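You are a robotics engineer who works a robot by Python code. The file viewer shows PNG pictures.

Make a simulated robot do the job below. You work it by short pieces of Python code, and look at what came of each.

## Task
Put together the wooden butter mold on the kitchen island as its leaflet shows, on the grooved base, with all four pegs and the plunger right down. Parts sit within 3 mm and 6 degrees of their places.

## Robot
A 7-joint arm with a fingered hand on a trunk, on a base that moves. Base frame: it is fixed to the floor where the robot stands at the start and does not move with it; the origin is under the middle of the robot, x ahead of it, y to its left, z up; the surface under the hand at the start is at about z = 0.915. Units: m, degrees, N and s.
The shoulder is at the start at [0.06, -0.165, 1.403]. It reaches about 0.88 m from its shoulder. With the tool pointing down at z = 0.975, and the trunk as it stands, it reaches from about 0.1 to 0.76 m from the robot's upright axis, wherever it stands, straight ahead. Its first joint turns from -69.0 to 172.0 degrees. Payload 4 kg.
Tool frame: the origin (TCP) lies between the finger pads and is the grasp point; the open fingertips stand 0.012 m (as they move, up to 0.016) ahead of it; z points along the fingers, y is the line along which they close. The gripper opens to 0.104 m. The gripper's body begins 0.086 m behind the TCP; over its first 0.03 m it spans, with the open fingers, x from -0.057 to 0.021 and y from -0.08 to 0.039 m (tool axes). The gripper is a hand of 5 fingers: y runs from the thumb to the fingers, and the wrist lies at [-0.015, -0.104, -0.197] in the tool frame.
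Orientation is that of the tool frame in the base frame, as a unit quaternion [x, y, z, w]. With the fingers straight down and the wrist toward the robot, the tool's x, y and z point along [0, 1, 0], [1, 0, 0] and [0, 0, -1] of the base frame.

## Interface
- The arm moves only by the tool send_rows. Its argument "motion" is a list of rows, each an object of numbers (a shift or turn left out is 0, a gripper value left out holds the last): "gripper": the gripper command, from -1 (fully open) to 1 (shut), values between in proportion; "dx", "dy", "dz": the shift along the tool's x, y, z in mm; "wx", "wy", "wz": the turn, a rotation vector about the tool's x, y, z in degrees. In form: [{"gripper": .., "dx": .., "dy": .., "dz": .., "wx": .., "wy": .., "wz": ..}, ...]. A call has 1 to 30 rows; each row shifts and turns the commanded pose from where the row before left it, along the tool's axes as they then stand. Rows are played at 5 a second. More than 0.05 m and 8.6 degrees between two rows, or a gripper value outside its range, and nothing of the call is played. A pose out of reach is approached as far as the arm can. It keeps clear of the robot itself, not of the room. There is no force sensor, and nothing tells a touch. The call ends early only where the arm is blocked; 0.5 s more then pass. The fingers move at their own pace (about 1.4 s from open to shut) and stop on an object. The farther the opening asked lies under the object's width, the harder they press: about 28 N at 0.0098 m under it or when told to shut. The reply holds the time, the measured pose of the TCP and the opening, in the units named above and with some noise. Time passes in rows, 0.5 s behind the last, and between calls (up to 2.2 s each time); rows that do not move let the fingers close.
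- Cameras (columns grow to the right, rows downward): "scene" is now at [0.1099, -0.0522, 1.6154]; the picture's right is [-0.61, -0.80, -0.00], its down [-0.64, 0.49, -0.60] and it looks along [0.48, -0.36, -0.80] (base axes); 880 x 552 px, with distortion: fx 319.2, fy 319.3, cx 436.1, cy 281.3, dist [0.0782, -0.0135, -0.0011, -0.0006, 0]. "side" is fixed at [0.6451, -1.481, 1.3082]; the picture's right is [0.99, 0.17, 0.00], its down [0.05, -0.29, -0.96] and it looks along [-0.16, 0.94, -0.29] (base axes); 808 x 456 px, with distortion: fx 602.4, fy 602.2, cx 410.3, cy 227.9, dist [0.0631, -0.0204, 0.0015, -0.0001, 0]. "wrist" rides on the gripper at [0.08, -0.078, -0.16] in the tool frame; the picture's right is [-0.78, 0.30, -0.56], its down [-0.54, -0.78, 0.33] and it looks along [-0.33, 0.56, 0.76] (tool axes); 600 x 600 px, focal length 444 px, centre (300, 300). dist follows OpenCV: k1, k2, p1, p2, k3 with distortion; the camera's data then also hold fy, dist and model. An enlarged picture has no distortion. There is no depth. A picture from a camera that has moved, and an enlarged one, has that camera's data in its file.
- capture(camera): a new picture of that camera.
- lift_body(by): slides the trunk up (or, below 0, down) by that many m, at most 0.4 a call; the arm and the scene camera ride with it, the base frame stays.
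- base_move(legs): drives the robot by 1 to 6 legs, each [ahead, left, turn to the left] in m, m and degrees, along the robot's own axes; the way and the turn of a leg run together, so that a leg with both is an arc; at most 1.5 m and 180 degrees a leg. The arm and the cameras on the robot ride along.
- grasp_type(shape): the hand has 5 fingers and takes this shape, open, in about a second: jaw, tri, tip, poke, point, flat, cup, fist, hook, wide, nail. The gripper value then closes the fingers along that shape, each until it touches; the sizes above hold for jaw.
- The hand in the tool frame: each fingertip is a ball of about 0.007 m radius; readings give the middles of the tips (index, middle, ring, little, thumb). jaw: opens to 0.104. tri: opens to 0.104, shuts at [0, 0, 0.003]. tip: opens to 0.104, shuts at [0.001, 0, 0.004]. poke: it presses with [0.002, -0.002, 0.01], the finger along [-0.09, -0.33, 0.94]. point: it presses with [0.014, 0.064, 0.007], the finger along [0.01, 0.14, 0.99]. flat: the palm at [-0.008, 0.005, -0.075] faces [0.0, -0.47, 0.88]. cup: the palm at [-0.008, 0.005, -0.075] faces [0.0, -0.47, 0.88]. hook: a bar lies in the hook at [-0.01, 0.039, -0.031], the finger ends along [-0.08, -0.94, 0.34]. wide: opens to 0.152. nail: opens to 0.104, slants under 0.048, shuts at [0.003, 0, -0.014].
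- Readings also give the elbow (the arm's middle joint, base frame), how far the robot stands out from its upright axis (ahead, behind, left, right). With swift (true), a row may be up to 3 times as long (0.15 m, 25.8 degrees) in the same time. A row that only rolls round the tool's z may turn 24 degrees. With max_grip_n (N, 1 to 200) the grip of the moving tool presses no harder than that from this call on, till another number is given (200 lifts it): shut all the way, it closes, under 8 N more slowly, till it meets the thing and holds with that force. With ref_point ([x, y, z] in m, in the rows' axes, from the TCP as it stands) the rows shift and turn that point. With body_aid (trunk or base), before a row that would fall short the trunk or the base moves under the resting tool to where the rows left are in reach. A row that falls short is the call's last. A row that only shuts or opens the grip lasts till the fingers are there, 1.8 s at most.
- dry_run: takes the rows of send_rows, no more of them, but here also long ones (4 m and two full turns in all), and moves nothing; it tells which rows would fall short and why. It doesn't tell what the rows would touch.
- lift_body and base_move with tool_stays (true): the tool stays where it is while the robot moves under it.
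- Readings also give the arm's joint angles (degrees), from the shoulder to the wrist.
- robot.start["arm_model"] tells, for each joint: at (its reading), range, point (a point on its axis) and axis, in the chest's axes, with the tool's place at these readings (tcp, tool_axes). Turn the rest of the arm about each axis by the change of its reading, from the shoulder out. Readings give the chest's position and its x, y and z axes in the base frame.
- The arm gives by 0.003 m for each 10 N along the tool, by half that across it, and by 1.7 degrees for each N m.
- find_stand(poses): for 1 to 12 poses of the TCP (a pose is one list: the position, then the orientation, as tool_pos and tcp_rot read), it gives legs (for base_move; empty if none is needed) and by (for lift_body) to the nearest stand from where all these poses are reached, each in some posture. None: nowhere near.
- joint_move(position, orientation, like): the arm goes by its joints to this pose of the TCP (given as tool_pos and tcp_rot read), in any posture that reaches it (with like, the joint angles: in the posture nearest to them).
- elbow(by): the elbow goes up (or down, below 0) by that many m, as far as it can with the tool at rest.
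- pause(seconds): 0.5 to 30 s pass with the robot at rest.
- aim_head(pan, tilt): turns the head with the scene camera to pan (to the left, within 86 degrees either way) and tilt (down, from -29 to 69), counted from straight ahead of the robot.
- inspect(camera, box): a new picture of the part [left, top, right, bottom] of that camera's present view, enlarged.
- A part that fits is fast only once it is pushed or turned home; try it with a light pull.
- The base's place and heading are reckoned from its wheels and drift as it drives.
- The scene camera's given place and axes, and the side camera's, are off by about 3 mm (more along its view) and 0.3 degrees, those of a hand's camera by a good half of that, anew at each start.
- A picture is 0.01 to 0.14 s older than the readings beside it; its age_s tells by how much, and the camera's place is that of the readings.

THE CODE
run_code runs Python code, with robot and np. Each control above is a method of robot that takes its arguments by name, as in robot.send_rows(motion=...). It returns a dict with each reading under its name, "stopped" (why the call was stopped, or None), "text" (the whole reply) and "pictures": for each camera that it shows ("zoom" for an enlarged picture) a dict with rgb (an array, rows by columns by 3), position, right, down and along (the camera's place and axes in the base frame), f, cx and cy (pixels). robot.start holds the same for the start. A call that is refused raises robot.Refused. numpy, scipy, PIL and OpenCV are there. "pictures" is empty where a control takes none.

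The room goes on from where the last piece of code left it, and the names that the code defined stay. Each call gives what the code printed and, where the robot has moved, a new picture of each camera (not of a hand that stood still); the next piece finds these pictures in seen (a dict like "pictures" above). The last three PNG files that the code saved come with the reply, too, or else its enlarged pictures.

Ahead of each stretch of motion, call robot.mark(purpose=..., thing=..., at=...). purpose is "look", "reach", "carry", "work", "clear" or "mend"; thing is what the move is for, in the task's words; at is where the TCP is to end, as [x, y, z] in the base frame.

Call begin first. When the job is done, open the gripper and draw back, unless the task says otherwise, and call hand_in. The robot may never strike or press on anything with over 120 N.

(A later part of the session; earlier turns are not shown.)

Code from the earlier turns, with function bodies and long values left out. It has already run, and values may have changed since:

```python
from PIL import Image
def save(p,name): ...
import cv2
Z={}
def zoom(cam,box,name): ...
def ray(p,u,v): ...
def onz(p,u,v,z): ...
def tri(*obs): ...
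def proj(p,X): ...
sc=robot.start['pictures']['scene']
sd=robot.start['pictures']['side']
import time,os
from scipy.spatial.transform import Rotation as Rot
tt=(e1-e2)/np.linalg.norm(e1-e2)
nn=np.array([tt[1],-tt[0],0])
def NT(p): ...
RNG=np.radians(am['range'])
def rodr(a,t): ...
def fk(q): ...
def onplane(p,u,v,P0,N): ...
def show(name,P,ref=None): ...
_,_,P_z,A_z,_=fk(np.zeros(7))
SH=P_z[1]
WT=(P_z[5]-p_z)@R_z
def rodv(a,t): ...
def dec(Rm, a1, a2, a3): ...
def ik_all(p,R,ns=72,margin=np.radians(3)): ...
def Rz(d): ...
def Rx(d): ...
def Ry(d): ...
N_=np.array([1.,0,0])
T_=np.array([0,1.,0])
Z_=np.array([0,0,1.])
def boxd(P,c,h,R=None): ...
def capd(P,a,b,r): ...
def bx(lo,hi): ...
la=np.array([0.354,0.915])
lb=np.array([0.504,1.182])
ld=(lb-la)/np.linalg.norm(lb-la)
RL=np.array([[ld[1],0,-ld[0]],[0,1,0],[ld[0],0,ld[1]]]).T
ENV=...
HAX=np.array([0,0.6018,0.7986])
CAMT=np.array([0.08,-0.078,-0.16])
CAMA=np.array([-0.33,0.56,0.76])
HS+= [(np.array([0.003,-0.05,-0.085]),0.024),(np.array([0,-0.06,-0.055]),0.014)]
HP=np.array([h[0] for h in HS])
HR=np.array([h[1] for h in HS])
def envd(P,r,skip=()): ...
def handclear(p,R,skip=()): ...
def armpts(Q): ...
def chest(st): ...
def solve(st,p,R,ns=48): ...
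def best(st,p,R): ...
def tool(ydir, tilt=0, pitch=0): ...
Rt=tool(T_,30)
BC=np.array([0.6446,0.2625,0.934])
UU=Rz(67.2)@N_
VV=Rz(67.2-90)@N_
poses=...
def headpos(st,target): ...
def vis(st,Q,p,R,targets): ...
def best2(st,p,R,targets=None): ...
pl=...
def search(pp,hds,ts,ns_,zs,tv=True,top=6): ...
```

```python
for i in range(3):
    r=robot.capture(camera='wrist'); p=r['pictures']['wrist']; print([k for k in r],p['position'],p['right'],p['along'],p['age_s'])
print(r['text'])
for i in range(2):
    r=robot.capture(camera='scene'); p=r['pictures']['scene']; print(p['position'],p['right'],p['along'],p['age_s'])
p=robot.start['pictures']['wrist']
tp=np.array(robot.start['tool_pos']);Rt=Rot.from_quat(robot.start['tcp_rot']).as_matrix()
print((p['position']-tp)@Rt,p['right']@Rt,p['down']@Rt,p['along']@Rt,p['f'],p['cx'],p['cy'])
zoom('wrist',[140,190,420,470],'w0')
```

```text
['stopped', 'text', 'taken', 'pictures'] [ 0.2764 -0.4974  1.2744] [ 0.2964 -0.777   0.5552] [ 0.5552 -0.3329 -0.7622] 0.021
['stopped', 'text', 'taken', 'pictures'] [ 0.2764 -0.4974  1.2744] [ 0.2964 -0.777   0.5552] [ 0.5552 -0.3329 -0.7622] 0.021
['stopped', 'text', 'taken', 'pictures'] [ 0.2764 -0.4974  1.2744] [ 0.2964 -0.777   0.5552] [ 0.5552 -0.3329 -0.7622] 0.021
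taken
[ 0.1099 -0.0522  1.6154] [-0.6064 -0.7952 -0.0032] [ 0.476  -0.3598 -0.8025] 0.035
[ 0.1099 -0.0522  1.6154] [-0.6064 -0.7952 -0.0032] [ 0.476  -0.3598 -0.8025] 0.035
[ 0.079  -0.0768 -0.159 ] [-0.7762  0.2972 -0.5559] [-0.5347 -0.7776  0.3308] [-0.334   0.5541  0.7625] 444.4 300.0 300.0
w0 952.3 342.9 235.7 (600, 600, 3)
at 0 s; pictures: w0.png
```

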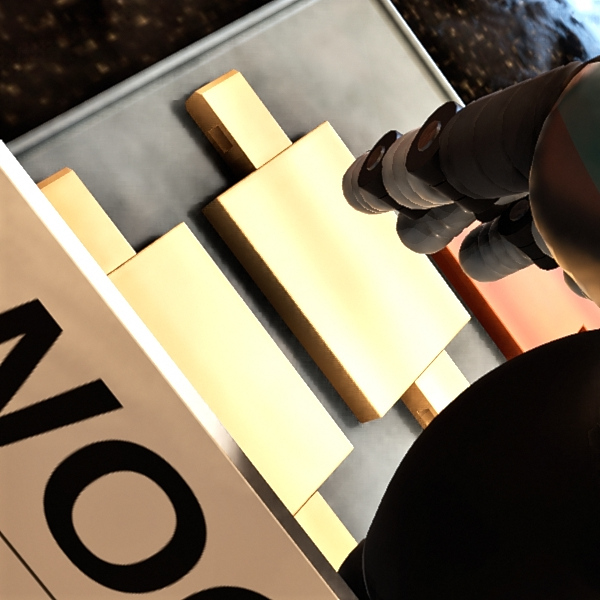

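```python
from scipy.optimize import least_squares
from scipy.ndimage import map_coordinates, gaussian_filter
W2N=np.stack([nn,tt,Z_])           # base frame -> counter frame (n,t,z)
def rv(v): return Rot.from_rotvec(v).as_matrix()
def rect(a,b,c,d): return [(a,b),(b,c),(c,d),(d,a)]
def boxE(lo,hi):
    E=[]
    for ax in range(3):
        o=[i for i in range(3) if i!=ax]
        for u in (lo[o[0]],hi[o[0]]):
            for v in (lo[o[1]],hi[o[1]]):
                a=[0,0,0];b=[0,0,0];a[ax]=lo[ax];b[ax]=hi[ax];a[o[0]]=b[o[0]]=u;a[o[1]]=b[o[1]]=v;E.append((a,b))
    return E
DIM=dict(sL=60,sT=8,sH=40,tH=13,tL=104,tC=100,tY=5.5,h0=74.3,h1=86.7,hY=4.3, eL=64,eT=7,eH=35,m0=31,m1=49,mH=14, bL=120,bW=80,bT=18,gL=61,g0=31,g1=49,gD=5, pL=59,pW=31,pT=12, kX=7,kY=6,kH=30,nX=5.5,nY=3.5,nL=30)
def model(kind,d):
    E=[];Bx=[]
    if kind=='side':
        L,T,Hh,h=d['sL'],d['sT'],d['sH'],d['tH']
        for y in (-T,T):
            for z in (-1,1): E.append(([-L,y,z*Hh],[L,y,z*Hh]))
        for s in (-1,1):
            for z in (-1,1):
                E.append(([s*L,-T,z*Hh],[s*L,T,z*Hh]))
                for y in (-1,1):
                    E.append(([s*L,y*T,z*Hh],[s*L,y*T,z*h])); E.append(([s*L,y*T,z*h],[s*d['tC'],y*T,z*h]))
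                E.append(([s*d['tL'],-d['tY'],z*h],[s*d['tL'],d['tY'],z*h]))
                E+=rect([s*d['h0'],-d['hY'],z*h],[s*d['h1'],-d['hY'],z*h],[s*d['h1'],d['hY'],z*h],[s*d['h0'],d['hY'],z*h])
            for y in (-1,1): E.append(([s*d['tL'],y*d['tY'],-h],[s*d['tL'],y*d['tY'],h]))
        Bx=[([-L,-T,-Hh],[L,T,Hh]),([-d['tC'],-T,-h],[d['tC'],T,h]),([-d['tL'],-d['tY'],-h],[d['tL'],d['tY'],h])]
    if kind=='end':
        L,T,Hh,a,b,h=d['eL'],d['eT'],d['eH'],d['m0'],d['m1'],d['mH']
        E=boxE([-L,-T,-Hh],[L,T,Hh])
        for s in (-1,1):
            for y in (-T,T): E+=rect([s*a,y,-h],[s*b,y,-h],[s*b,y,h],[s*a,y,h])
        Bx=[([-L,-T,h],[L,T,Hh]),([-L,-T,-Hh],[L,T,-h]),([-L,-T,-Hh],[-b,T,Hh]),([b,-T,-Hh],[L,T,Hh]),([-a,-T,-Hh],[a,T,Hh])]
    if kind=='base':
        L,Wd=d['bL'],d['bW']; E=rect([-L,-Wd,0],[L,-Wd,0],[L,Wd,0],[-L,Wd,0])
        for s in (-1,1): E+=rect([-d['gL'],s*d['g0'],0],[d['gL'],s*d['g0'],0],[d['gL'],s*d['g1'],0],[-d['gL'],s*d['g1'],0])
        Bx=[([-L,-Wd,-d['bT']],[L,Wd,0])]
    if kind=='plunger':
        lo,hi=[-d['pL'],-d['pW'],0],[d['pL'],d['pW'],d['pT']]; E=boxE(lo,hi); Bx=[(lo,hi),([-10,-10,0],[10,10,80]),([-18,-18,72],[18,18,100])]
    if kind=='peg':
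        lo,hi=[-d['kX'],-d['kY'],0],[d['kX'],d['kY'],d['kH']]; E=boxE(lo,hi); Bx=[(lo,hi)]
    if kind=='pegfull':
        lo,hi=[-d['kX'],-d['kY'],0],[d['kX'],d['kY'],d['kH']]; l2,h2=[-d['nX'],-d['nY'],-d['nL']],[d['nX'],d['nY'],0]
        E=boxE(lo,hi)+boxE(l2,h2)[8:]; Bx=[(lo,hi),(l2,h2)]
    return np.array(E,float)/1000,np.array(Bx,float)/1000
def hits(o,X,Bx,shr=0.0004):
    # does the segment from o to X (local frame) pass through any box
    d=X-o; out=np.zeros(len(X),bool)
    with np.errstate(divide='ignore',invalid='ignore'):
        for lo,hi in Bx:
            t0=(lo+shr-o)/d;t1=(hi-shr-o)/d; tn=np.minimum(t0,t1).max(1);tf=np.maximum(t0,t1).min(1)
            out|=(tn<tf)&(tn<1)&(tf>0)
    return out
class View:
    def __init__(s,p,cam,stand=0,tool=None,name=''):
        s.rgb=p['rgb'];s.cam=cam;s.stand=stand;s.tool=tool;s.name=name
        s.o=W2N@np.array(p['position']);M=W2N@np.stack([p['right'],p['down'],p['along']],1);U,_,Vt=np.linalg.svd(M);s.R=U@Vt
        s.f=p['f'];s.fy=p.get('fy',p['f']);s.cx=p['cx'];s.cy=p['cy'];s.dist=p.get('dist'); s._g=None; s.mask=None
    def g(s):
        if s._g is None: s._g=[gaussian_filter(s.rgb[...,i].astype(np.float32),0.8) for i in range(3)]
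        return s._g
    def pr(s,X,o,R):
        c=(X-o)@R; x=c[...,0]/c[...,2];y=c[...,1]/c[...,2]
        if s.dist is not None:
            k1,k2,p1,p2,k3=s.dist;r2=x*x+y*y;k=1+k1*r2+k2*r2*r2+k3*r2**3
            x,y=x*k+2*p1*x*y+p2*(r2+2*x*x),y*k+p1*(r2+2*y*y)+2*p2*x*y
        return np.stack([s.cx+s.f*x-0.5,s.cy+s.fy*y-0.5],-1)
CAL={'scene':np.zeros(6),'side':np.zeros(6),'wrist':np.zeros(6)}   # mm, deg in the camera's own axes
DRIFT={0:np.zeros(3)}; PIV={0:np.zeros(3)}                          # reported frame -> true frame, per stand (mm,mm,deg)
def drift(st,D=None):
    d=(D or DRIFT)[st]; R=Rz(d[2]); return R,PIV[st]-R@PIV[st]+np.array([d[0],d[1],0])/1000
def campose(v,C=None,D=None):
    c=(C or CAL)[v.cam]; o=v.o+v.R@c[:3]/1000; R=v.R@rv(np.radians(c[3:]))
    if v.cam!='side': Rd,td=drift(v.stand,D); o=Rd@o+td;R=Rd@R
    return o,R
OBJ={}   # name -> dict(kind,p,R, held)
def objpose(ob,v,D=None):
    if ob.get('held'):
        Rd,td=drift(v.stand,D); tp,tR=Rd@v.tool[0]+td,Rd@v.tool[1]; return tp+tR@ob['p'],tR@ob['R']
    return ob['p'],ob['R']
def samples(v,name,step=7,occl=True):
    ob=OBJ[name];E,Bx=model(ob['kind'],DIM);o,R=campose(v);p,Ro=objpose(ob,v);I=[];S=[]
    for i,(a,b) in enumerate(E):
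        A=np.array([p+Ro@a,p+Ro@b])
        if ((A-o)@R[:,2]).min()<0.02: continue
        uv=v.pr(A,o,R);l=np.linalg.norm(uv[1]-uv[0]);ll=np.linalg.norm(b-a)
        if l<10: continue
        m=min(0.3,0.0012/ll); n=int(min(max(2,l/step),max(3,ll/0.003)))
        I+=[i]*n;S+=list(np.linspace(m,1-m,n))
    I=np.array(I,int);S=np.array(S)
    if not len(I): return I,S,np.zeros((0,2)),np.zeros((0,2))
    X=p+(E[I,0]+(E[I,1]-E[I,0])*S[:,None])@Ro.T; Dd=(E[I,1]-E[I,0])@Ro.T
    ok=np.ones(len(I),bool)
    for k,o2 in OBJ.items():
        if (k!=name and not occl) or o2.get('gone') or (o2.get('held') and v.tool is None): continue
        p2,R2=objpose(o2,v); ok&=~hits((o-p2)@R2,(X-p2)@R2,model(o2['kind'],DIM)[1],0.0004 if k==name else -0.0006 if o2['kind']!='base' else 0.0004)
    uv=v.pr(X,o,R);t=v.pr(X+Dd*0.01,o,R)-uv;t/=np.linalg.norm(t,axis=1)[:,None];nr=np.stack([-t[:,1],t[:,0]],1)
    h,w=v.rgb.shape[:2]; ok&=(uv[:,0]>4)&(uv[:,0]<w-5)&(uv[:,1]>4)&(uv[:,1]<h-5)
    if v.mask is not None: ok&=~v.mask[np.clip(uv[:,1].astype(int),0,h-1),np.clip(uv[:,0].astype(int),0,w-1)]
    return I[ok],S[ok],uv[ok],nr[ok]
def measure(v,name,wmm,thr=3.0):
    I,S,uv,nr=samples(v,name)
    if not len(I): return None
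    o,R=campose(v);p,_=objpose(OBJ[name],v);ppm=v.f/np.linalg.norm(p-o)/1000; w=max(2.5,wmm*ppm)
    ks=np.arange(-w-1,w+1.01,0.5); tg=np.stack([nr[:,1],-nr[:,0]],1); prof=0
    for off in (-2,0,2):
        Pq=uv[:,None]+ks[None,:,None]*nr[:,None]+off*tg[:,None]
        prof=prof+np.stack([map_coordinates(g,[Pq[...,1],Pq[...,0]],order=1,mode='nearest') for g in v.g()],-1)/3
    G=np.linalg.norm(prof[:,2:]-prof[:,:-2],axis=-1);kk=ks[1:-1]
    pk=(G[:,1:-1]>=G[:,2:])&(G[:,1:-1]>=G[:,:-2]); sc_=np.sqrt(G[:,1:-1])*pk*np.exp(-0.5*(kk[1:-1]/w)**2)
    j=sc_.argmax(1)+1;ii=np.arange(len(j));a,b,c=G[ii,j-1],G[ii,j],G[ii,j+1]
    off=kk[j]+0.25*np.clip((a-c)/np.minimum(a-2*b+c,-1e-6),-1,1); ok=(b>thr)&(sc_.max(1)>0)
    return dict(v=v,name=name,I=I[ok],S=S[ok],m=(uv+off[:,None]*nr)[ok],nr=nr[ok],ppm=ppm,w=np.clip(b[ok]/15,0.3,1))
def fit(pairs,free,cal=(),stands=(),dims=(),sched=(4,2.5,1.5,1,0.8),quiet=False,extra=None,calsig=None):
    # free: name -> 6 prior sigmas (mm,mm,mm,deg,deg,deg in parent axes; 0 = fixed)
    prior={k:(OBJ[k]['p'].copy(),OBJ[k]['R'].copy()) for k in free}; D0={s:DRIFT[s].copy() for s in stands}; dim0={k:DIM[k] for k in dims}
    C0={c:(CAL[c].copy() if calsig else np.zeros(6)) for c in cal}
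    sg=[];x=[]
    for k,s in free.items(): sg+=[a for a in s if a>0];x+=[0]*sum(a>0 for a in s)
    for c in cal: sg+=list(calsig) if calsig else ([1.7,1.7,2.5,.18,.18,.18] if c=='wrist' else [3,3,5,.3,.3,.3]);x+=list(CAL[c]-C0[c])
    for s in stands: sg+=[30,30,3];x+=[0,0,0]
    for k in dims: sg+=[1.5];x+=[0]
    sg=np.array(sg,float);x=np.array(x,float)
    def setx(x):
        i=0
        for k,s in free.items():
            d=np.zeros(6);m=np.array(s)>0;d[m]=x[i:i+m.sum()];i+=m.sum()
            OBJ[k]['p']=prior[k][0]+d[:3]/1000;OBJ[k]['R']=rv(np.radians(d[3:]))@prior[k][1]
        for c in cal: CAL[c]=C0[c]+x[i:i+6];i+=6
        for s in stands: DRIFT[s]=D0[s]+x[i:i+3];i+=3
        for k in dims: DIM[k]=dim0[k]+x[i];i+=1
    def resid(M):
        out=[];mc={};cc={}
        for m in M:
            v=m['v'];ob=OBJ[m['name']]
            if ob['kind'] not in mc: mc[ob['kind']]=model(ob['kind'],DIM)[0]
            if id(v) not in cc: cc[id(v)]=campose(v)
            E=mc[ob['kind']];p,Ro=objpose(ob,v);X=p+(E[m['I'],0]+(E[m['I'],1]-E[m['I'],0])*m['S'][:,None])@Ro.T
            out.append(((v.pr(X,*cc[id(v)])-m['m'])*m['nr']).sum(1)/m['ppm'])
        return out
    for w in sched:
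        M=[m for m in (measure(v,n,w) for v,n in pairs) if m is not None and len(m['I'])]
        wt=np.concatenate([m['w'] for m in M]); c=max(0.25,w/4)
        def f(x):
            setx(x);r=np.concatenate(resid(M)); r=np.sign(r)*c*np.sqrt(np.log1p((r/c)**2))
            return np.concatenate([r*wt/0.7,x/sg]+([extra()] if extra else []))
        s=least_squares(f,x,diff_step=None,x_scale=sg,max_nfev=12,method='trf');x=s.x;setx(x)
    if not quiet:
        print(' '.join('%s/%s:%d,%.2f'%(m['v'].name,m['name'],len(r),np.median(np.abs(r))) for m,r in zip(M,resid(M))))
    return np.sqrt(np.diag(np.linalg.pinv(s.jac.T@s.jac)))
def overlay(v,names,fn=None,pts=()):
    im=v.rgb.copy()
    for n in names:
        I,S,uv,nr=samples(v,n,step=4)
        for u in uv: cv2.circle(im,(int(round(u[0]*16)),int(round(u[1]*16))),18,(0,255,255) if not OBJ[n].get('held') else (0,0,255),-1,cv2.LINE_AA,4)
    for X in pts:
        u=v.pr(np.array(X),*campose(v)); cv2.circle(im,(int(u[0]),int(u[1])),3,(255,0,255),-1)
    if fn: Image.fromarray(im).save(fn)
    return im
def flat(yaw): return Rz(yaw)@Rx(90)
OBJ['A']=dict(kind='side',p=np.array([0.7335,-0.392,0.9305]),R=flat(89.7))
OBJ['B']=dict(kind='side',p=np.array([0.635,-0.393,0.9305]),R=flat(89.7))
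OBJ['E1']=dict(kind='end',p=np.array([0.825,-0.472,0.9295]),R=flat(89.7))
OBJ['E2']=dict(kind='end',p=np.array([0.7408,-0.632,0.9295]),R=flat(-3.4))
OBJ['P']=dict(kind='plunger',p=np.array([0.7034,-0.547,0.9225]),R=Rz(5))
OBJ['base']=dict(kind='base',p=BC.copy(),R=Rz(67.2))
V={k:View(Z[k],'side' if k[0]=='s' else 'scene' if k[0]=='h' else 'wrist',0,None,k) for k in Z}
def polymask(v,*polys):
    m=np.zeros(v.rgb.shape[:2],np.uint8)
    for pl_ in polys: cv2.fillPoly(m,[np.array(pl_,np.int32)],1)
    v.mask=m>0
polymask(V['h_tray'],[(512,238),(880,170),(880,548),(508,548)],[(435,190),(440,140),(470,55),(560,0),(880,0),(880,200),(640,215),(650,100),(560,100),(530,145),(470,190)])
polymask(V['w0'],[(0,135),(345,600),(0,600)],[(335,600),(365,480),(440,380),(600,320),(600,600)],[(338,180),(375,125),(600,50),(600,320),(460,285),(395,250),(350,215)])
polymask(V['s_base'],[(185,0),(305,0),(305,300),(185,300)],[(405,130),(515,130),(515,360),(405,360)],[(600,120),(710,120),(710,350),(600,350)],[(0,168),(808,290),(808,455),(0,455)])
pairs=[(V['s_A'],'A'),(V['s_sides'],'A'),(V['s_sides'],'B'),(V['s_E1'],'E1'),(V['s_E2'],'E2'),(V['s_pegs'],'P'),(V['h_tray'],'A'),(V['h_tray'],'B'),(V['h_tray'],'E1'),(V['h_tray'],'P'),(V['w0'],'A'),(V['w0'],'B'),(V['h_base'],'base'),(V['s_base'],'base')]
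fr={k:[10,10,5,0,0,3] for k in OBJ}
def samez(): 
    z=[OBJ['A']['p'][2]-DIM['sT']/1e3,OBJ['B']['p'][2]-DIM['sT']/1e3,OBJ['E1']['p'][2]-DIM['eT']/1e3,OBJ['E2']['p'][2]-DIM['eT']/1e3,OBJ['P']['p'][2]]
    return np.diff(z)*1000/0.05
t0=time.time();fit(pairs,fr,cal=('scene','side','wrist'),sched=(4,3,2,1.2),extra=samez);print(time.time()-t0)
for k,o in OBJ.items(): print(k,o['p'],np.degrees(np.arctan2(o['R'][1,0],o['R'][0,0])).round(2))
print(CAL)
overlay(V['s_sides'],['A','B','P','E1'],'o1.png');overlay(V['h_tray'],['A','B','P','E1'],'o2.png');overlay(V['w0'],['A','B'],'o3.png')
```

```text
s_A/A:296,0.23 s_sides/A:270,0.22 s_sides/B:153,0.25 s_E1/E1:267,0.17 s_E2/E2:276,0.14 s_pegs/P:149,0.32 h_tray/A:214,0.19 h_tray/B:170,0.18 h_tray/E1:115,0.17 h_tray/P:33,0.22 w0/A:194,0.11 w0/B:84,0.10 h_base/base:436,0.08 s_base/base:76,0.17
4.372628927230835
A [ 0.733  -0.3929  0.9298] 89.89
B [ 0.6327 -0.3928  0.9298] 89.92
E1 [ 0.8251 -0.4723  0.9288] 90.1
E2 [ 0.7412 -0.6337  0.9287] -3.02
P [ 0.7035 -0.5484  0.9217] 5.86
base [0.6402 0.2624 0.9332] 67.07
{'scene': array([-1.5882,  2.9068, -1.4008, -0.0843,  0.1777, -0.1094]), 'side': array([ 0.3805, -2.8551, -5.9518, -0.1369, -0.0623, -0.2472]), 'wrist': array([ 0.4474,  0.0105,  1.073 , -0.0254,  0.0384,  0.0532])}
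at 0 s; pictures: o1.png, o2.png, o3.png
```

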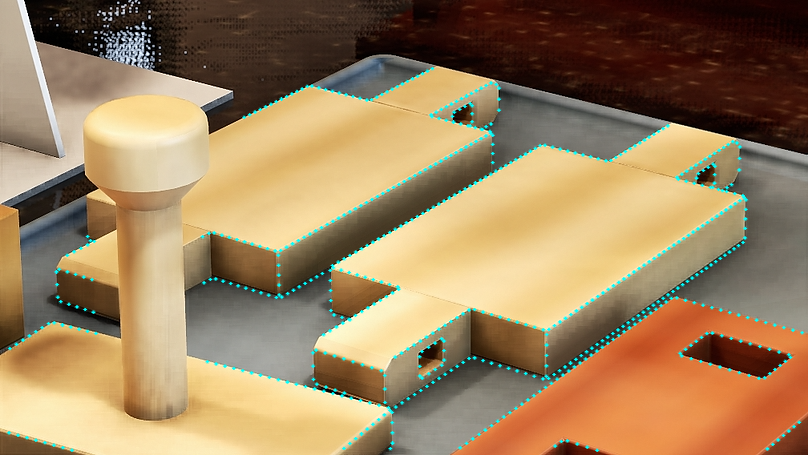

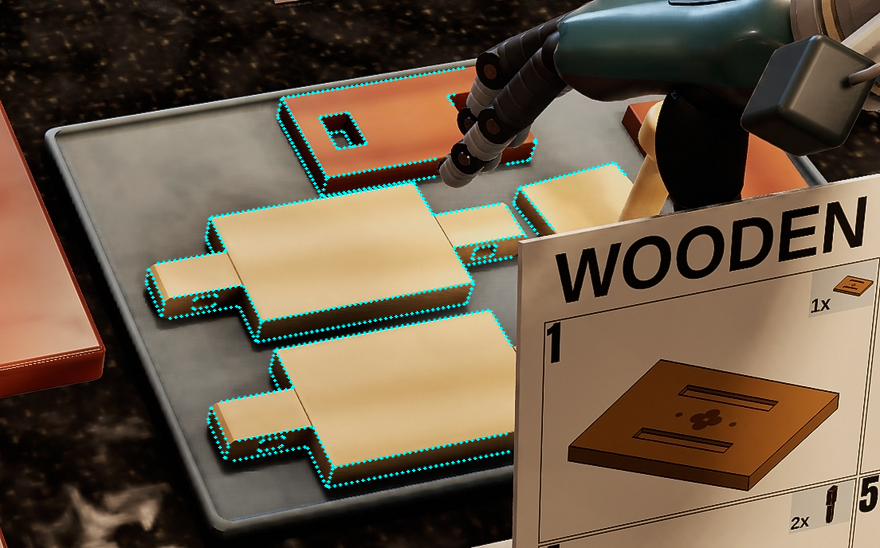

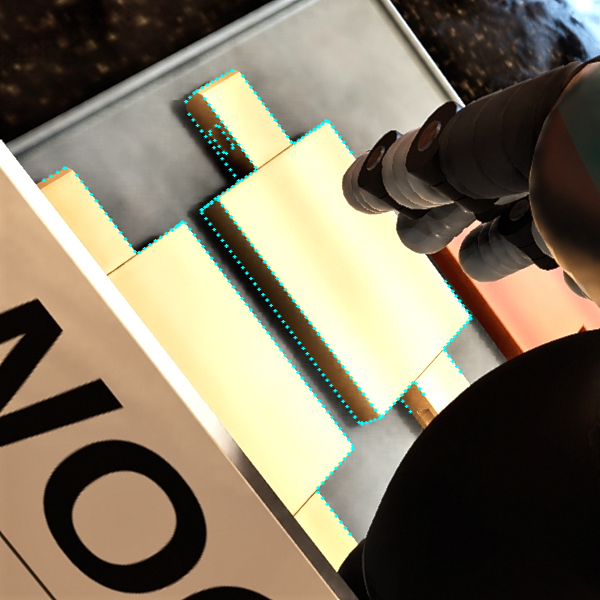

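```python
DIM0=dict(DIM)
dims=['sL','sT','sH','tH','tL','tC','tY','h0','h1','hY','eL','eT','eH','m0','m1','mH','bW','gL','g0','g1','pL','pW','pT']
fit(pairs,fr,cal=('scene','side','wrist'),dims=dims,sched=(1.5,1,0.8),extra=samez)
print({k:round(float(v),2) for k,v in DIM.items()})
for k,o in OBJ.items(): print(k,o['p'],np.degrees(np.arctan2(o['R'][1,0],o['R'][0,0])).round(2))
print(CAL)
overlay(V['s_A'],['A'],'o1.png');overlay(V['h_base'],['base'],'o2.png');zoom('side',[195,270,305,340],'s_pegs2')
```

```text
s_A/A:293,0.13 s_sides/A:274,0.11 s_sides/B:159,0.12 s_E1/E1:263,0.07 s_E2/E2:272,0.06 s_pegs/P:148,0.08 h_tray/A:210,0.09 h_tray/B:170,0.10 h_tray/E1:116,0.13 h_tray/P:33,0.13 w0/A:187,0.10 w0/B:84,0.02 h_base/base:434,0.04 s_base/base:76,0.09
{'sL': 59.98, 'sT': 7.5, 'sH': 39.77, 'tH': 13.01, 'tL': 104.09, 'tC': 100.0, 'tY': 5.65, 'h0': 74.84, 'h1': 86.87, 'hY': 4.27, 'eL': 63.87, 'eT': 6.64, 'eH': 34.86, 'm0': 31.17, 'm1': 48.62, 'mH': 13.82, 'bL': 120.0, 'bW': 80.02, 'bT': 18.0, 'gL': 60.85, 'g0': 31.27, 'g1': 48.9, 'gD': 5.0, 'pL': 58.49, 'pW': 31.22, 'pT': 11.05, 'kX': 7.0, 'kY': 6.0, 'kH': 30.0, 'nX': 5.5, 'nY': 3.5, 'nL': 30.0}
A [ 0.7328 -0.3929  0.93  ] 89.97
B [ 0.6328 -0.3929  0.93  ] 89.99
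E1 [ 0.8246 -0.4721  0.9291] 90.08
E2 [ 0.7413 -0.6328  0.9291] -3.04
P [ 0.7035 -0.5477  0.9225] 5.38
base [0.6401 0.2618 0.9328] 67.1
{'scene': array([-0.4741,  2.211 , -0.5719, -0.1382,  0.1333, -0.1322]), 'side': array([-0.5772, -1.3876, -0.2319, -0.095 , -0.0077, -0.2588]), 'wrist': array([ 0.5152, -0.0625,  1.5429, -0.0454, -0.0035,  0.0016])}
s_pegs2 3921.9 1440.5 -271.4 (455, 808, 3)
at 0 s; pictures: o1.png, o2.png, s_pegs2.png
```

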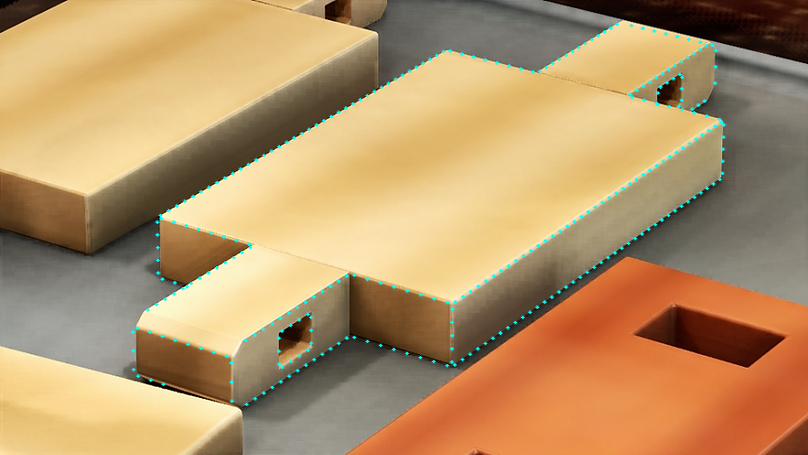

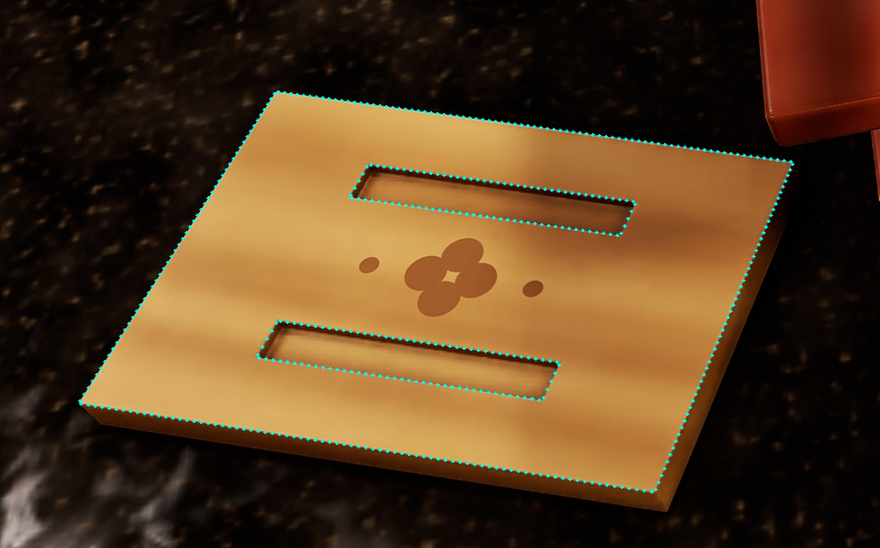

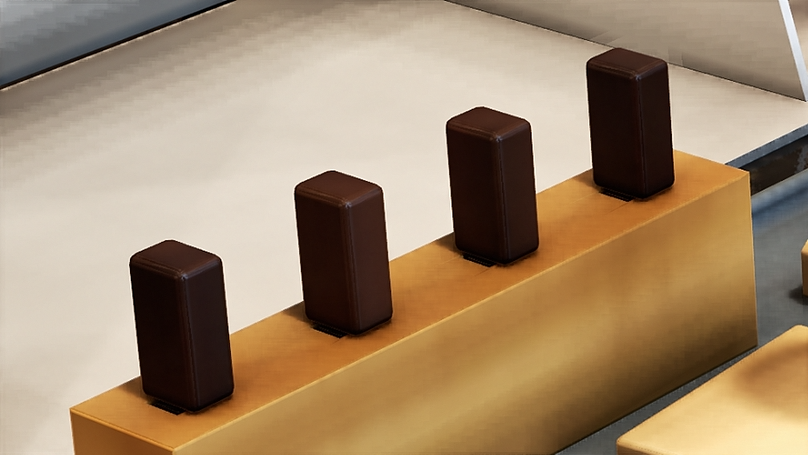

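```python
DIM.update(sL=60,sT=7.6,sH=39.8,tH=13,tL=104,tC=100,tY=5.6,h0=74.8,h1=86.9,hY=4.3,eL=63.9,eT=6.65,eH=34.85,m0=31.2,m1=48.7,mH=13.8,bW=80,gL=60.85,g0=31.2,g1=48.85,pL=58.5,pW=31.2,pT=11.1)
zoom('side',[0,20,480,290],'s_aisle')
for uv in [(0,170),(70,153),(200,128),(385,112),(480,104)]: print(uv,NT(onz(sd,*uv,0.915)))
for uv in [(450,178),(540,177),(600,190)]: print('floor',uv,NT(onz(sd,*uv,0.0)))
for uv in [(0,552),(300,552),(0,300)]: print('scene floor',uv,NT(onz(sc,*uv,0.0)))
```

```text
s_aisle 1020.9 684.4 350.1 (455, 808, 3)
(0, 170) [-0.9451 -0.2048  0.915 ]
(70, 153) [-1.0757  0.0829  0.915 ]
(200, 128) [-1.2613  0.7978  0.915 ]
(385, 112) [-0.948   1.8825  0.915 ]
(480, 104) [-0.6967  2.6357  0.915 ]
floor (450, 178) [-1.7736  4.1548  0.    ]
floor (540, 177) [-1.0269  4.6967  0.    ]
floor (600, 190) [-0.3476  4.4551  0.    ]
scene floor (0, 552) [ 0.4699  1.5502 -0.    ]
scene floor (300, 552) [0.1815 0.5114 0.    ]
scene floor (0, 300) [1.7374 2.1127 0.    ]
at 0 s; pictures: s_aisle.png
```

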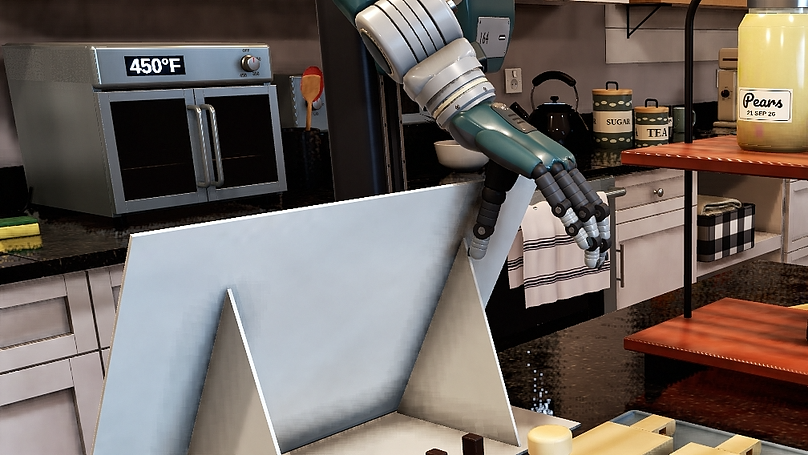

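```python
from scipy.interpolate import PchipInterpolator
from scipy.spatial.transform import RotationSpline, Slerp
ST={'r':robot.start,'stand':0,'log':[]}
def meas(r=None):
    r=r or ST['r']; return W2N@np.array(r['tool_pos']),W2N@Rot.from_quat(r['tcp_rot']).as_matrix()
def totrue(p,R): Rd,td=drift(ST['stand']); return Rd@p+td,Rd@R
def torep(p,R): Rd,td=drift(ST['stand']); return Rd.T@(p-td),Rd.T@R
ST['cmd']=meas()
def curstand(r=None):
    r=r or ST['r']; x,y,h=r['robot x, y, heading']; p=W2N@np.array([x,y,0]); p,R=totrue(p,W2N@Rz(h))
    return (p[0],p[1],np.degrees(np.arctan2(R[1,0],R[0,0])),r['chest position'][2])
def ang(Ra,Rb): return np.degrees(np.linalg.norm(Rot.from_matrix(Ra.T@Rb).as_rotvec()))
def path(wps,v=0.04,w=7.5,start=None,ease=True,vend=None):
    # smooth path through way points (true frame); returns poses, one per row
    wps=[start or totrue(*ST['cmd'])]+list(wps)
    seg=[max(np.linalg.norm(b[0]-a[0])/v,ang(a[1],b[1])/w,1e-3) for a,b in zip(wps,wps[1:])]; s=np.r_[0,np.cumsum(seg)]
    Pp=PchipInterpolator(s,np.array([a[0] for a in wps]))
    qs=[Rot.from_matrix(a[1]).as_quat() for a in wps]
    for i in range(1,len(qs)):
        if qs[i]@qs[i-1]<0: qs[i]=-qs[i]
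    Pq=PchipInterpolator(s,np.array(qs)); u=np.linspace(0,s[-1],400); P=Pp(u); Rr=Rot.from_quat(Pq(u))
    ds=np.maximum(np.linalg.norm(np.diff(P,axis=0),axis=1)/v,np.degrees((Rr[:-1].inv()*Rr[1:]).magnitude())/w)+1e-9; S=np.r_[0,np.cumsum(ds)]
    n=max(1,int(np.ceil(S[-1]+(1.6 if ease and S[-1]>1.5 else 0)))); sp=np.ones(n)
    if ease and n>=4: sp[0]=0.45;sp[1]=0.85;sp[-1]=0.35;sp[-2]=0.75
    uu=np.interp(np.cumsum(sp)/sp.sum()*S[-1],S,u)
    return [(Pp(a),Rot.from_quat(Pq(a)).as_matrix()) for a in uu]
def torows(poses,grip=None):
    p0,R0=ST['cmd'];rows=[]
    for i,ps in enumerate(poses):
        p,R=torep(*ps); d=R0.T@(p-p0)*1000; wv=np.degrees(Rot.from_matrix(R0.T@R).as_rotvec())
        row=dict(zip(('dx','dy','dz','wx','wy','wz'),[round(float(a),3) for a in (*d,*wv)]))
        g=grip[i] if isinstance(grip,(list,np.ndarray)) else grip
        if g is not None: row['gripper']=float(g)
        rows.append(row);p0,R0=p,R
    return rows
def track(q,st,p,R):
    c,Rc=chest(st); pc,Rcl=Rc.T@(p-c),Rc.T@R
    for _ in range(12):
        pp,RR,pts,axs,_=fk(q); e=np.r_[pc-pp,0.25*Rot.from_matrix(Rcl@RR.T).as_rotvec()]
        if np.linalg.norm(e)<1e-5: break
        J=np.r_[np.cross(axs,pp-pts).T,0.25*axs.T]; q=np.clip(q+J.T@np.linalg.solve(J@J.T+1e-5*np.eye(6),e),RNG[:,0],RNG[:,1])
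    return q,np.linalg.norm(e)
def armclear(q,st):
    c,Rc=chest(st);P,r,el=armpts(q[None]);D=envd(c+P@Rc.T,r);k=min(D,key=lambda k:D[k][0]);return D[k][0],k,c+Rc@el[0]
def sim(poses,stands=None,q=None,every=3):
    q=np.radians(ST['r']['joint angles']) if q is None else q
    for i,(p,R) in enumerate(poses):
        st=stands[i] if isinstance(stands,list) else (stands or curstand()); q,e=track(q,st,p,R); a=armclear(q,st);h=handclear(p,R,('counter',))
        if i%every==0 or i==len(poses)-1: print(i,p.round(3),np.degrees(q).round().astype(int),'e%.3f arm %.3f %s hand %.3f %s'%(e,a[0],a[1],h[0],h[1]),a[2].round(2))
    return q
def note(r):
    ST['r']=r; ST['log'].append({k:v for k,v in r.items() if k!='pictures'})
    p,R=meas(); pc,Rc=ST['cmd']; q=np.radians(r['joint angles']); a=armclear(q,curstand())
    print('t',r['time_s'],'stop',r['stopped'],'tcp',totrue(p,R)[0],'err mm',((p-pc)*1000).round(1),'deg',np.degrees(Rot.from_matrix(R@Rc.T).as_rotvec()).round(2),'w',r['gripper_width'])
    print('   q',r['joint angles'],'arm %.3f %s'%a[:2],'elbow',a[2].round(3),'stand',np.round(curstand(),3))
    extra=[l for l in r['text'].split('\n') if ':' not in l or l.split(':')[0] not in ('time_s','tool_pos','tcp_rot','gripper_width','shape','fingertips','joint angles','elbow','trunk travel left (down, up)','robot x, y, heading','stands out','chest position','chest axes','head pan, tilt')]
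    if extra: print('   ',extra)
def run(poses,grip=None,**kw):
    for i in range(0,len(poses),30):
        ps=poses[i:i+30]; g=grip[i:i+30] if isinstance(grip,(list,np.ndarray)) else grip
        r=robot.send_rows(motion=torows(ps,g),**kw); ST['cmd']=torep(*ps[-1]); note(r)
        if r['stopped']: ST['cmd']=meas(); return r
    return r
def mark(purpose,thing,p): robot.mark(purpose=purpose,thing=thing,at=[round(float(a),4) for a in W2N.T@torep(np.array(p),np.eye(3))[0]])
def legs_to(wps,st=None):
    st=st or curstand(); cur=np.array(st[:3]);L=[];S=[]
    for w_ in wps:
        w_=np.array(w_,float);th=np.radians(w_[2]-cur[2]); d=Rz(-cur[2]-np.degrees(th)/2)@np.r_[w_[:2]-cur[:2],0]; d=d/np.sinc(th/2/np.pi)
        L.append([round(float(d[0]),4),round(float(d[1]),4),round(float(np.degrees(th)),2)])
        for s in np.linspace(0.1,1,10):
            pp=cur[:2]+(Rz(cur[2]+np.degrees(th)*s/2)@d*s*np.sinc(th*s/2/np.pi))[:2]; S.append((pp[0],pp[1],cur[2]+np.degrees(th)*s,st[3]))
        cur=w_
    return L,S
W1=(np.array([0.60,-0.40,1.17]),tool(Rz(5)@N_,0)); W2=(np.array([0.64,-0.40,1.14]),tool(-T_,15))
ps=path([W1,W2]); q=sim(ps)
L,S=legs_to([(0.0,-0.38,90),(0.09,-0.38,90)]);print(L); q=sim([W2]*len(S),S,q)
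G=(np.array([0.657,-0.393,0.935]),tool(-T_,30)); q=sim(path([G],start=W2),S[-1],q)
```

```text
0 [ 0.565 -0.388  1.127] [ 18 115 -62  95 -22  18 126] e0.000 arm 0.085 leaflet hand -0.012 leaflet [ 0.22 -0.43  1.53]
3 [ 0.605 -0.4    1.17 ] [ -7 126 -47  95 -17   8 150] e0.000 arm 0.125 leaflet hand 0.044 leaflet [ 0.27 -0.37  1.59]
6 [ 0.621 -0.4    1.169] [-30 140 -42  96  -1   0 171] e0.000 arm 0.128 leaflet hand 0.061 leaflet [ 0.34 -0.28  1.61]
9 [ 0.632 -0.4    1.165] [-51 147 -47  94  37   8 172] e0.110 arm 0.074 leaflet hand 0.082 leaflet [ 0.41 -0.22  1.57]
12 [ 0.638 -0.4    1.156] [-66 147 -59  94  58  28 172] e0.236 arm 0.058 leaflet hand 0.107 leaflet [ 0.44 -0.21  1.51]
15 [ 0.64  -0.4    1.142] [-66 147 -63  86  57  39 172] e0.210 arm 0.085 leaflet hand 0.091 leaflet [ 0.44 -0.21  1.51]
16 [ 0.64 -0.4   1.14] [-66 147 -64  85  57  40 172] e0.212 arm 0.089 leaflet hand 0.088 leaflet [ 0.44 -0.21  1.51]
[[-0.3378, -0.2187, 66.07], [0.0, -0.09, 0.0]]
0 [ 0.64 -0.4   1.14] [-66 147 -68  82  57  44 172] e0.191 arm 0.116 frame hand 0.088 leaflet [ 0.44 -0.19  1.51]
3 [ 0.64 -0.4   1.14] [-66 147 -77  80  58  51 172] e0.202 arm 0.088 frame hand 0.088 leaflet [ 0.43 -0.14  1.51]
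6 [ 0.64 -0.4   1.14] [-66 147 -82  86  59  55 172] e0.258 arm 0.067 frame hand 0.088 leaflet [ 0.4  -0.1   1.51]
9 [ 0.64 -0.4   1.14] [-66 139 -83  95  60  57 172] e0.286 arm 0.051 frame hand 0.088 leaflet [ 0.4 -0.1  1.5]
12 [ 0.64 -0.4   1.14] [-66 142 -82 101  61  56 172] e0.276 arm 0.043 frame hand 0.088 leaflet [ 0.42 -0.09  1.5 ]
15 [ 0.64 -0.4   1.14] [-66 145 -82 107  62  54 172] e0.265 arm 0.037 frame hand 0.088 leaflet [ 0.43 -0.08  1.51]
18 [ 0.64 -0.4   1.14] [-66 147 -82 112  63  53 172] e0.255 arm 0.033 frame hand 0.088 leaflet [ 0.45 -0.07  1.51]
19 [ 0.64 -0.4   1.14] [-66 147 -81 114  63  52 172] e0.249 arm 0.032 frame hand 0.088 leaflet [ 0.46 -0.07  1.51]
0 [ 0.641 -0.399  1.123] [-66 147 -79 113  63  51 172] e0.261 arm 0.029 frame hand 0.090 leaflet [ 0.46 -0.07  1.51]
3 [ 0.65  -0.396  1.015] [-66 144 -65 104  62  46 172] e0.343 arm 0.013 frame hand 0.072 shelfU [ 0.47 -0.08  1.5 ]
6 [ 0.657 -0.393  0.935] [-66 143 -58  97  60  45 172] e0.417 arm -0.003 jar hand 0.078 shelfU [ 0.47 -0.08  1.5 ]
at 0 s; pictures: none, as the robot has not moved
```

```python
def fkw(q,st): c,Rc=chest(st); p,R,*_=fk(q); return c+Rc@p,Rc@R
def iksol(st,p,R,like,wt=np.array([1,1,1,1,.7,.7,.5]),dmin=0.04,ns=120):
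    Q,D,S,jm,el=solve(st,p,R,ns); c=np.sqrt((((np.degrees(Q)-like)*wt)**2).sum(1))+1000*np.maximum(0,dmin-D)*5+5*np.maximum(0,10-jm); return Q[c.argmin()]
st0=curstand()
W1=(np.array([0.61,-0.40,1.19]),tool(Rz(40)@N_,0)); W2=(np.array([0.64,-0.40,1.15]),tool(-T_,15))
qa=sim(path([W1]),every=10)
Q,D,S_,jm,el=solve(st0,*W2,24)
for q,d,e in zip(Q,D,el):
    if q[5]>0 and abs(q[2])<2.4 and q[2]<0: print(np.degrees(q).round(),d.round(3),e.round(2))
qb=iksol(st0,*W2,[20,100,-70,70,-40,70,-75]); print(np.degrees(qb))
pp=[fkw(qa+(qb-qa)*s,st0) for s in np.linspace(0,1,9)[1:]]
ps=path([W1]+pp,w=8.2); q=sim(ps)
print(robot.dry_run(motion=torows(ps[:30]))['text'])
```

```text
0 [ 0.566 -0.388  1.129] [ 22 113 -63  92 -23  24 120] e0.000 arm 0.086 leaflet hand -0.008 leaflet [ 0.22 -0.43  1.51]
3 [ 0.61 -0.4   1.19] [ 19 108 -47  75 -30  47 116] e0.000 arm 0.148 leaflet hand 0.071 leaflet [ 0.24 -0.43  1.49]
[-58. 141. -17.  63. -51.  64. -84.] 0.14 [ 0.42 -0.23  1.53]
[-56. 134.  -5.  63. -65.  71. -79.] 0.144 [ 0.41 -0.27  1.52]
[ 110.   67. -133.   63. -104.   95.  -77.] 0.144 [ 0.38 -0.35  1.44]
[  91.   71. -103.   63. -117.  103.  -80.] 0.144 [ 0.37 -0.36  1.4 ]
[  68.   70.  -68.   63. -131.  109.  -85.] 0.121 [ 0.36 -0.36  1.36]
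[  81.4757   71.2261  -88.5855   63.2516 -122.2485  105.3532  -81.6233]
0 [ 0.566 -0.387  1.13 ] [ 21 113 -63  93 -23  23 121] e0.000 arm 0.087 leaflet hand -0.008 leaflet [ 0.22 -0.43  1.52]
3 [ 0.609 -0.405  1.187] [ 19 106 -46  73 -31  51 110] e0.000 arm 0.148 leaflet hand 0.071 leaflet [ 0.24 -0.43  1.48]
6 [ 0.595 -0.421  1.153] [ 20 105 -49  74 -37  53  90] e0.000 arm 0.125 leaflet hand 0.052 leaflet [ 0.25 -0.44  1.47]
9 [ 0.591 -0.433  1.128] [ 21 102 -48  73 -45  58  70] e0.000 arm 0.108 leaflet hand 0.040 leaflet [ 0.25 -0.44  1.46]
12 [ 0.592 -0.435  1.107] [ 20  98 -46  72 -54  63  52] e0.000 arm 0.096 leaflet hand 0.023 leaflet [ 0.26 -0.44  1.44]
15 [ 0.598 -0.435  1.092] [ 20  93 -42  70 -65  70  33] e0.000 arm 0.090 leaflet hand 0.023 leaflet [ 0.27 -0.43  1.41]
18 [ 0.606 -0.428  1.082] [ 22  89 -39  69 -78  77  16] e0.000 arm 0.087 leaflet hand 0.030 leaflet [ 0.28 -0.43  1.39]
21 [ 0.614 -0.418  1.078] [ 27  83 -37  68 -91  86  -4] e0.000 arm 0.087 leaflet hand 0.035 leaflet [ 0.29 -0.42  1.36]
24 [ 0.622 -0.409  1.082] [  34   79  -38   67 -104   95  -25] e0.000 arm 0.090 leaflet hand 0.036 leaflet [ 0.31 -0.41  1.35]
27 [ 0.629 -0.402  1.094] [  42   74  -41   66 -117  102  -47] e0.000 arm 0.095 leaflet hand 0.044 leaflet [ 0.33 -0.39  1.33]
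30 [ 0.636 -0.4    1.121] [  51   71  -47   64 -130  108  -71] e0.000 arm 0.101 leaflet hand 0.063 leaflet [ 0.35 -0.37  1.33]
33 [ 0.64 -0.4   1.15] [  58   68  -52   63 -138  112  -88] e0.000 arm 0.105 leaflet hand 0.090 leaflet [ 0.36 -0.36  1.34]
every row is in reach
fingertips at the last pose, as now bent (base frame): [[0.383, -0.664, 1.098], [0.37, -0.653, 1.098], [0.357, -0.642, 1.103], [0.347, -0.634, 1.124], [0.459, -0.577, 1.118]]
at 0 s; pictures: scene, wrist, side
```

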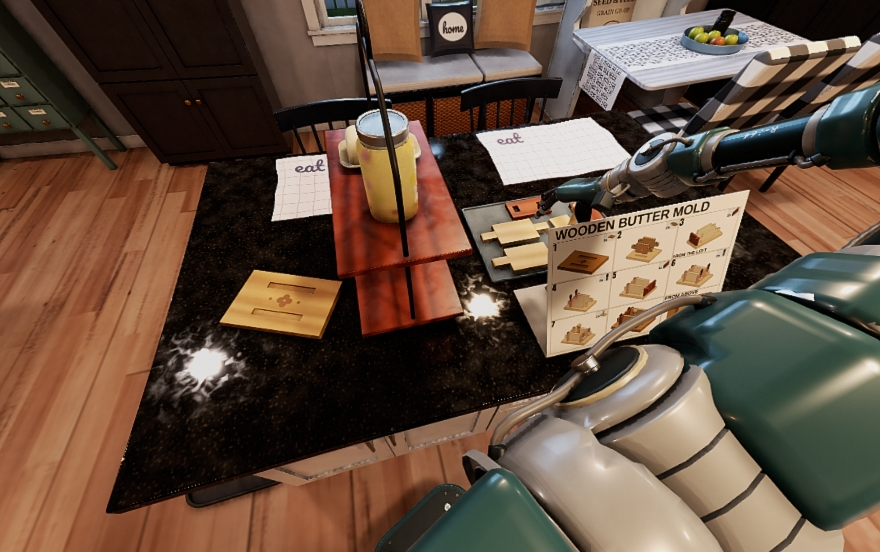

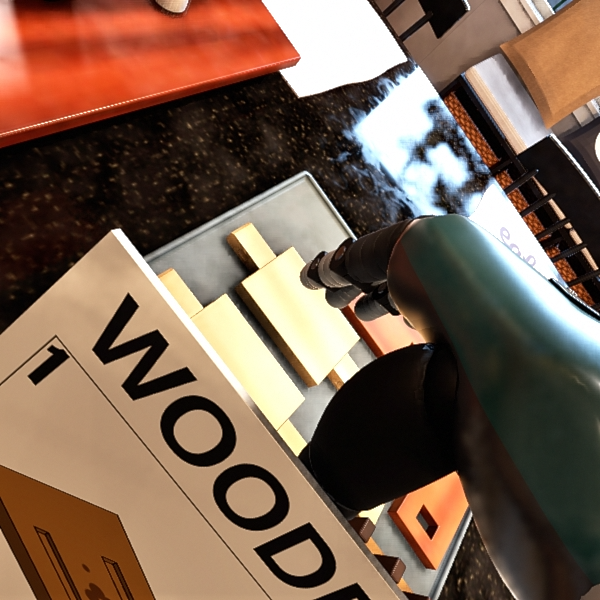

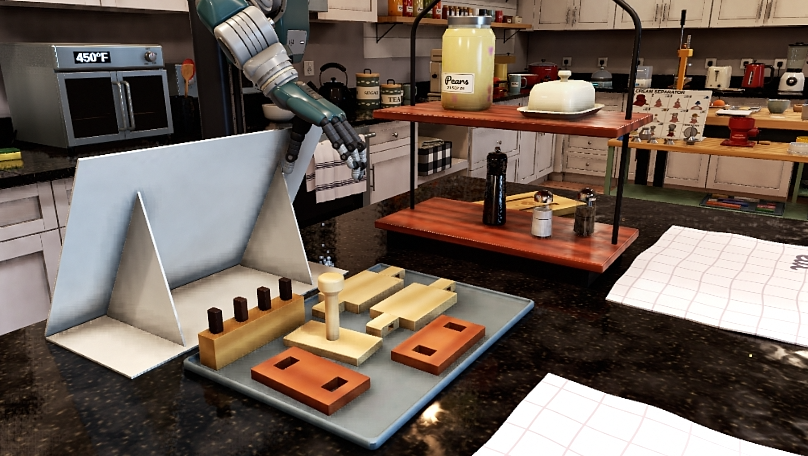

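```python
HS[-6]=(np.array([0.003,-0.04,-0.08]),0.02); HS[-5]=(np.array([0,-0.052,-0.05]),0.013)
HP=np.array([h[0] for h in HS]);HR=np.array([h[1] for h in HS])
W1=(np.array([0.615,-0.405,1.17]),tool(Rz(40)@N_,0))
Rm=pp[3][1]; W1b=(np.array([0.63,-0.43,1.17]),pp[1][1]); W1c=(np.array([0.64,-0.43,1.15]),Rm); print(Rm)
ps=path([W1,W1b,W1c],w=8.2); q=sim(ps,every=4)
L,S=legs_to([(0.0,-0.38,90),(0.09,-0.38,90)]);print(L); q=sim([W1c]*len(S),S,q,every=5)
G=(np.array([0.657,-0.393,0.935]),tool(-T_,30)); G0=(G[0]+[0.02,0,0.07],G[1]); q=sim(path([G0,G],start=W1c),S[-1],q)
```

```text
[[-0.2804 -0.7976  0.5341]
 [-0.9537  0.2946 -0.0608]
 [-0.1089 -0.5264 -0.8433]]
0 [ 0.568 -0.389  1.127] [ 22 113 -63  92 -24  24 120] e0.000 arm 0.083 leaflet hand 0.002 leaflet [ 0.22 -0.43  1.51]
4 [ 0.622 -0.415  1.17 ] [ 18  98 -38  64 -40  60 104] e0.000 arm 0.140 leaflet hand 0.079 leaflet [ 0.26 -0.43  1.44]
8 [ 0.627 -0.428  1.17 ] [ 18  94 -28  64 -58  70  84] e0.000 arm 0.156 leaflet hand 0.098 leaflet [ 0.27 -0.43  1.42]
12 [ 0.633 -0.43   1.168] [ 23  87 -20  62 -75  85  59] e0.000 arm 0.156 leaflet hand 0.072 leaflet [ 0.28 -0.43  1.39]
16 [ 0.638 -0.43   1.157] [ 30  82 -22  61 -88  94  31] e0.000 arm 0.145 leaflet hand 0.053 leaflet [ 0.3  -0.41  1.36]
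19 [ 0.64 -0.43  1.15] [ 32  80 -24  61 -94  97  16] e0.000 arm 0.139 leaflet hand 0.048 leaflet [ 0.3  -0.41  1.36]
[[-0.3378, -0.2187, 66.07], [0.0, -0.09, 0.0]]
0 [ 0.64 -0.43  1.15] [ 16  91 -24  63 -78  86  18] e0.000 arm 0.154 leaflet hand 0.048 leaflet [ 0.3  -0.43  1.41]
5 [ 0.64 -0.43  1.15] [ 24 122 -83  79 -29  55  15] e0.000 arm 0.165 leaflet hand 0.048 leaflet [ 0.36 -0.44  1.56]
10 [ 0.64 -0.43  1.15] [  33  140 -109   98  -20   42   17] e0.000 arm 0.165 leaflet hand 0.048 leaflet [ 0.41 -0.46  1.61]
15 [ 0.64 -0.43  1.15] [  31  145 -110  108  -21   37   18] e0.000 arm 0.165 leaflet hand 0.048 leaflet [ 0.43 -0.47  1.63]
19 [ 0.64 -0.43  1.15] [  29  147 -111  116  -20   32   16] e0.009 arm 0.161 leaflet hand 0.048 leaflet [ 0.46 -0.46  1.64]
0 [ 0.642 -0.429  1.15 ] [  29  147 -111  114  -21   34   14] e0.004 arm 0.167 leaflet hand 0.050 leaflet [ 0.46 -0.46  1.64]
3 [ 0.652 -0.422  1.148] [  32  143 -109  106  -26   49    2] e0.000 arm 0.192 leaflet hand 0.057 leaflet [ 0.47 -0.47  1.62]
6 [ 0.66  -0.416  1.142] [  34  138 -106   98  -32   62  -11] e0.000 arm 0.213 leaflet hand 0.059 leaflet [ 0.5  -0.46  1.6 ]
9 [ 0.666 -0.41   1.133] [  35  131 -104   91  -39   72  -25] e0.000 arm 0.213 shelfU hand 0.072 leaflet [ 0.53 -0.44  1.57]
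12 [ 0.672 -0.404  1.116] [  35  124 -102   85  -46   79  -40] e0.000 arm 0.168 shelfU hand 0.095 leaflet [ 0.55 -0.42  1.54]
15 [ 0.676 -0.397  1.079] [  34  115 -102   81  -55   81  -53] e0.000 arm 0.110 shelfU hand 0.106 shelfU [ 0.57 -0.39  1.5 ]
18 [ 0.67  -0.393  0.975] [  34   99 -111   71  -54   72  -60] e0.000 arm 0.073 shelfU hand 0.069 shelfU [ 0.59 -0.35  1.42]
20 [ 0.657 -0.393  0.935] [  33   93 -115   69  -50   67  -61] e0.000 arm 0.082 shelfU hand 0.078 shelfU [ 0.6  -0.33  1.4 ]
at 0 s; pictures: none, as the robot has not moved
```

```python
mark('reach','side board',W1c[0])
r=run(ps); print(r['text'])
```

```text
t 5.3 stop None tcp [ 0.6384 -0.4296  1.1506] err mm [-1.6  0.4  0.6] deg [-0.05  0.23  0.06] w 0.1037
   q [29.3, 81.3, -21.9, 64.1, -92.9, 96.5, 18.1] arm 0.143 leaflet elbow [ 0.299 -0.414  1.36 ] stand [ 0.001  0.001 23.934  1.402]
    ["joints allow a turn about the tool's z of: [140.0, -140.0]"]
time_s: 5.3
tool_pos: [0.4115, -0.6502, 1.1506]
tcp_rot: [-0.392, 0.877, -0.226, 0.162]
gripper_width: 0.1037
shape: jaw
fingertips: [[0.0058, 0.0579, 0.0029], [-0.0114, 0.0591, 0.0038], [-0.0281, 0.0588, -0.0004], [-0.0432, 0.0574, -0.0184], [0.0004, -0.0588, 0.0019]]
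joint angles: [29.3, 81.3, -21.9, 64.1, -92.9, 96.5, 18.1]
elbow: [0.1031, -0.4988, 1.3597]
joints allow a turn about the tool's z of: [140.0, -140.0]
trunk travel left (down, up): [-0.898, 0.012]
robot x, y, heading: [0.0009, 0.0002, 0.2]
stands out: [0.463, 0.24, 0.24, 0.699]
chest position: [0.0016, -0.0065, 1.4023]
chest axes: [[1.0, 0.0, -0.0013], [0.0, 1.0, 0.0047], [0.0013, -0.0047, 1.0]]
head pan, tilt: [-37.3, 53.2]
at 5 s; pictures: scene, wrist, side
```

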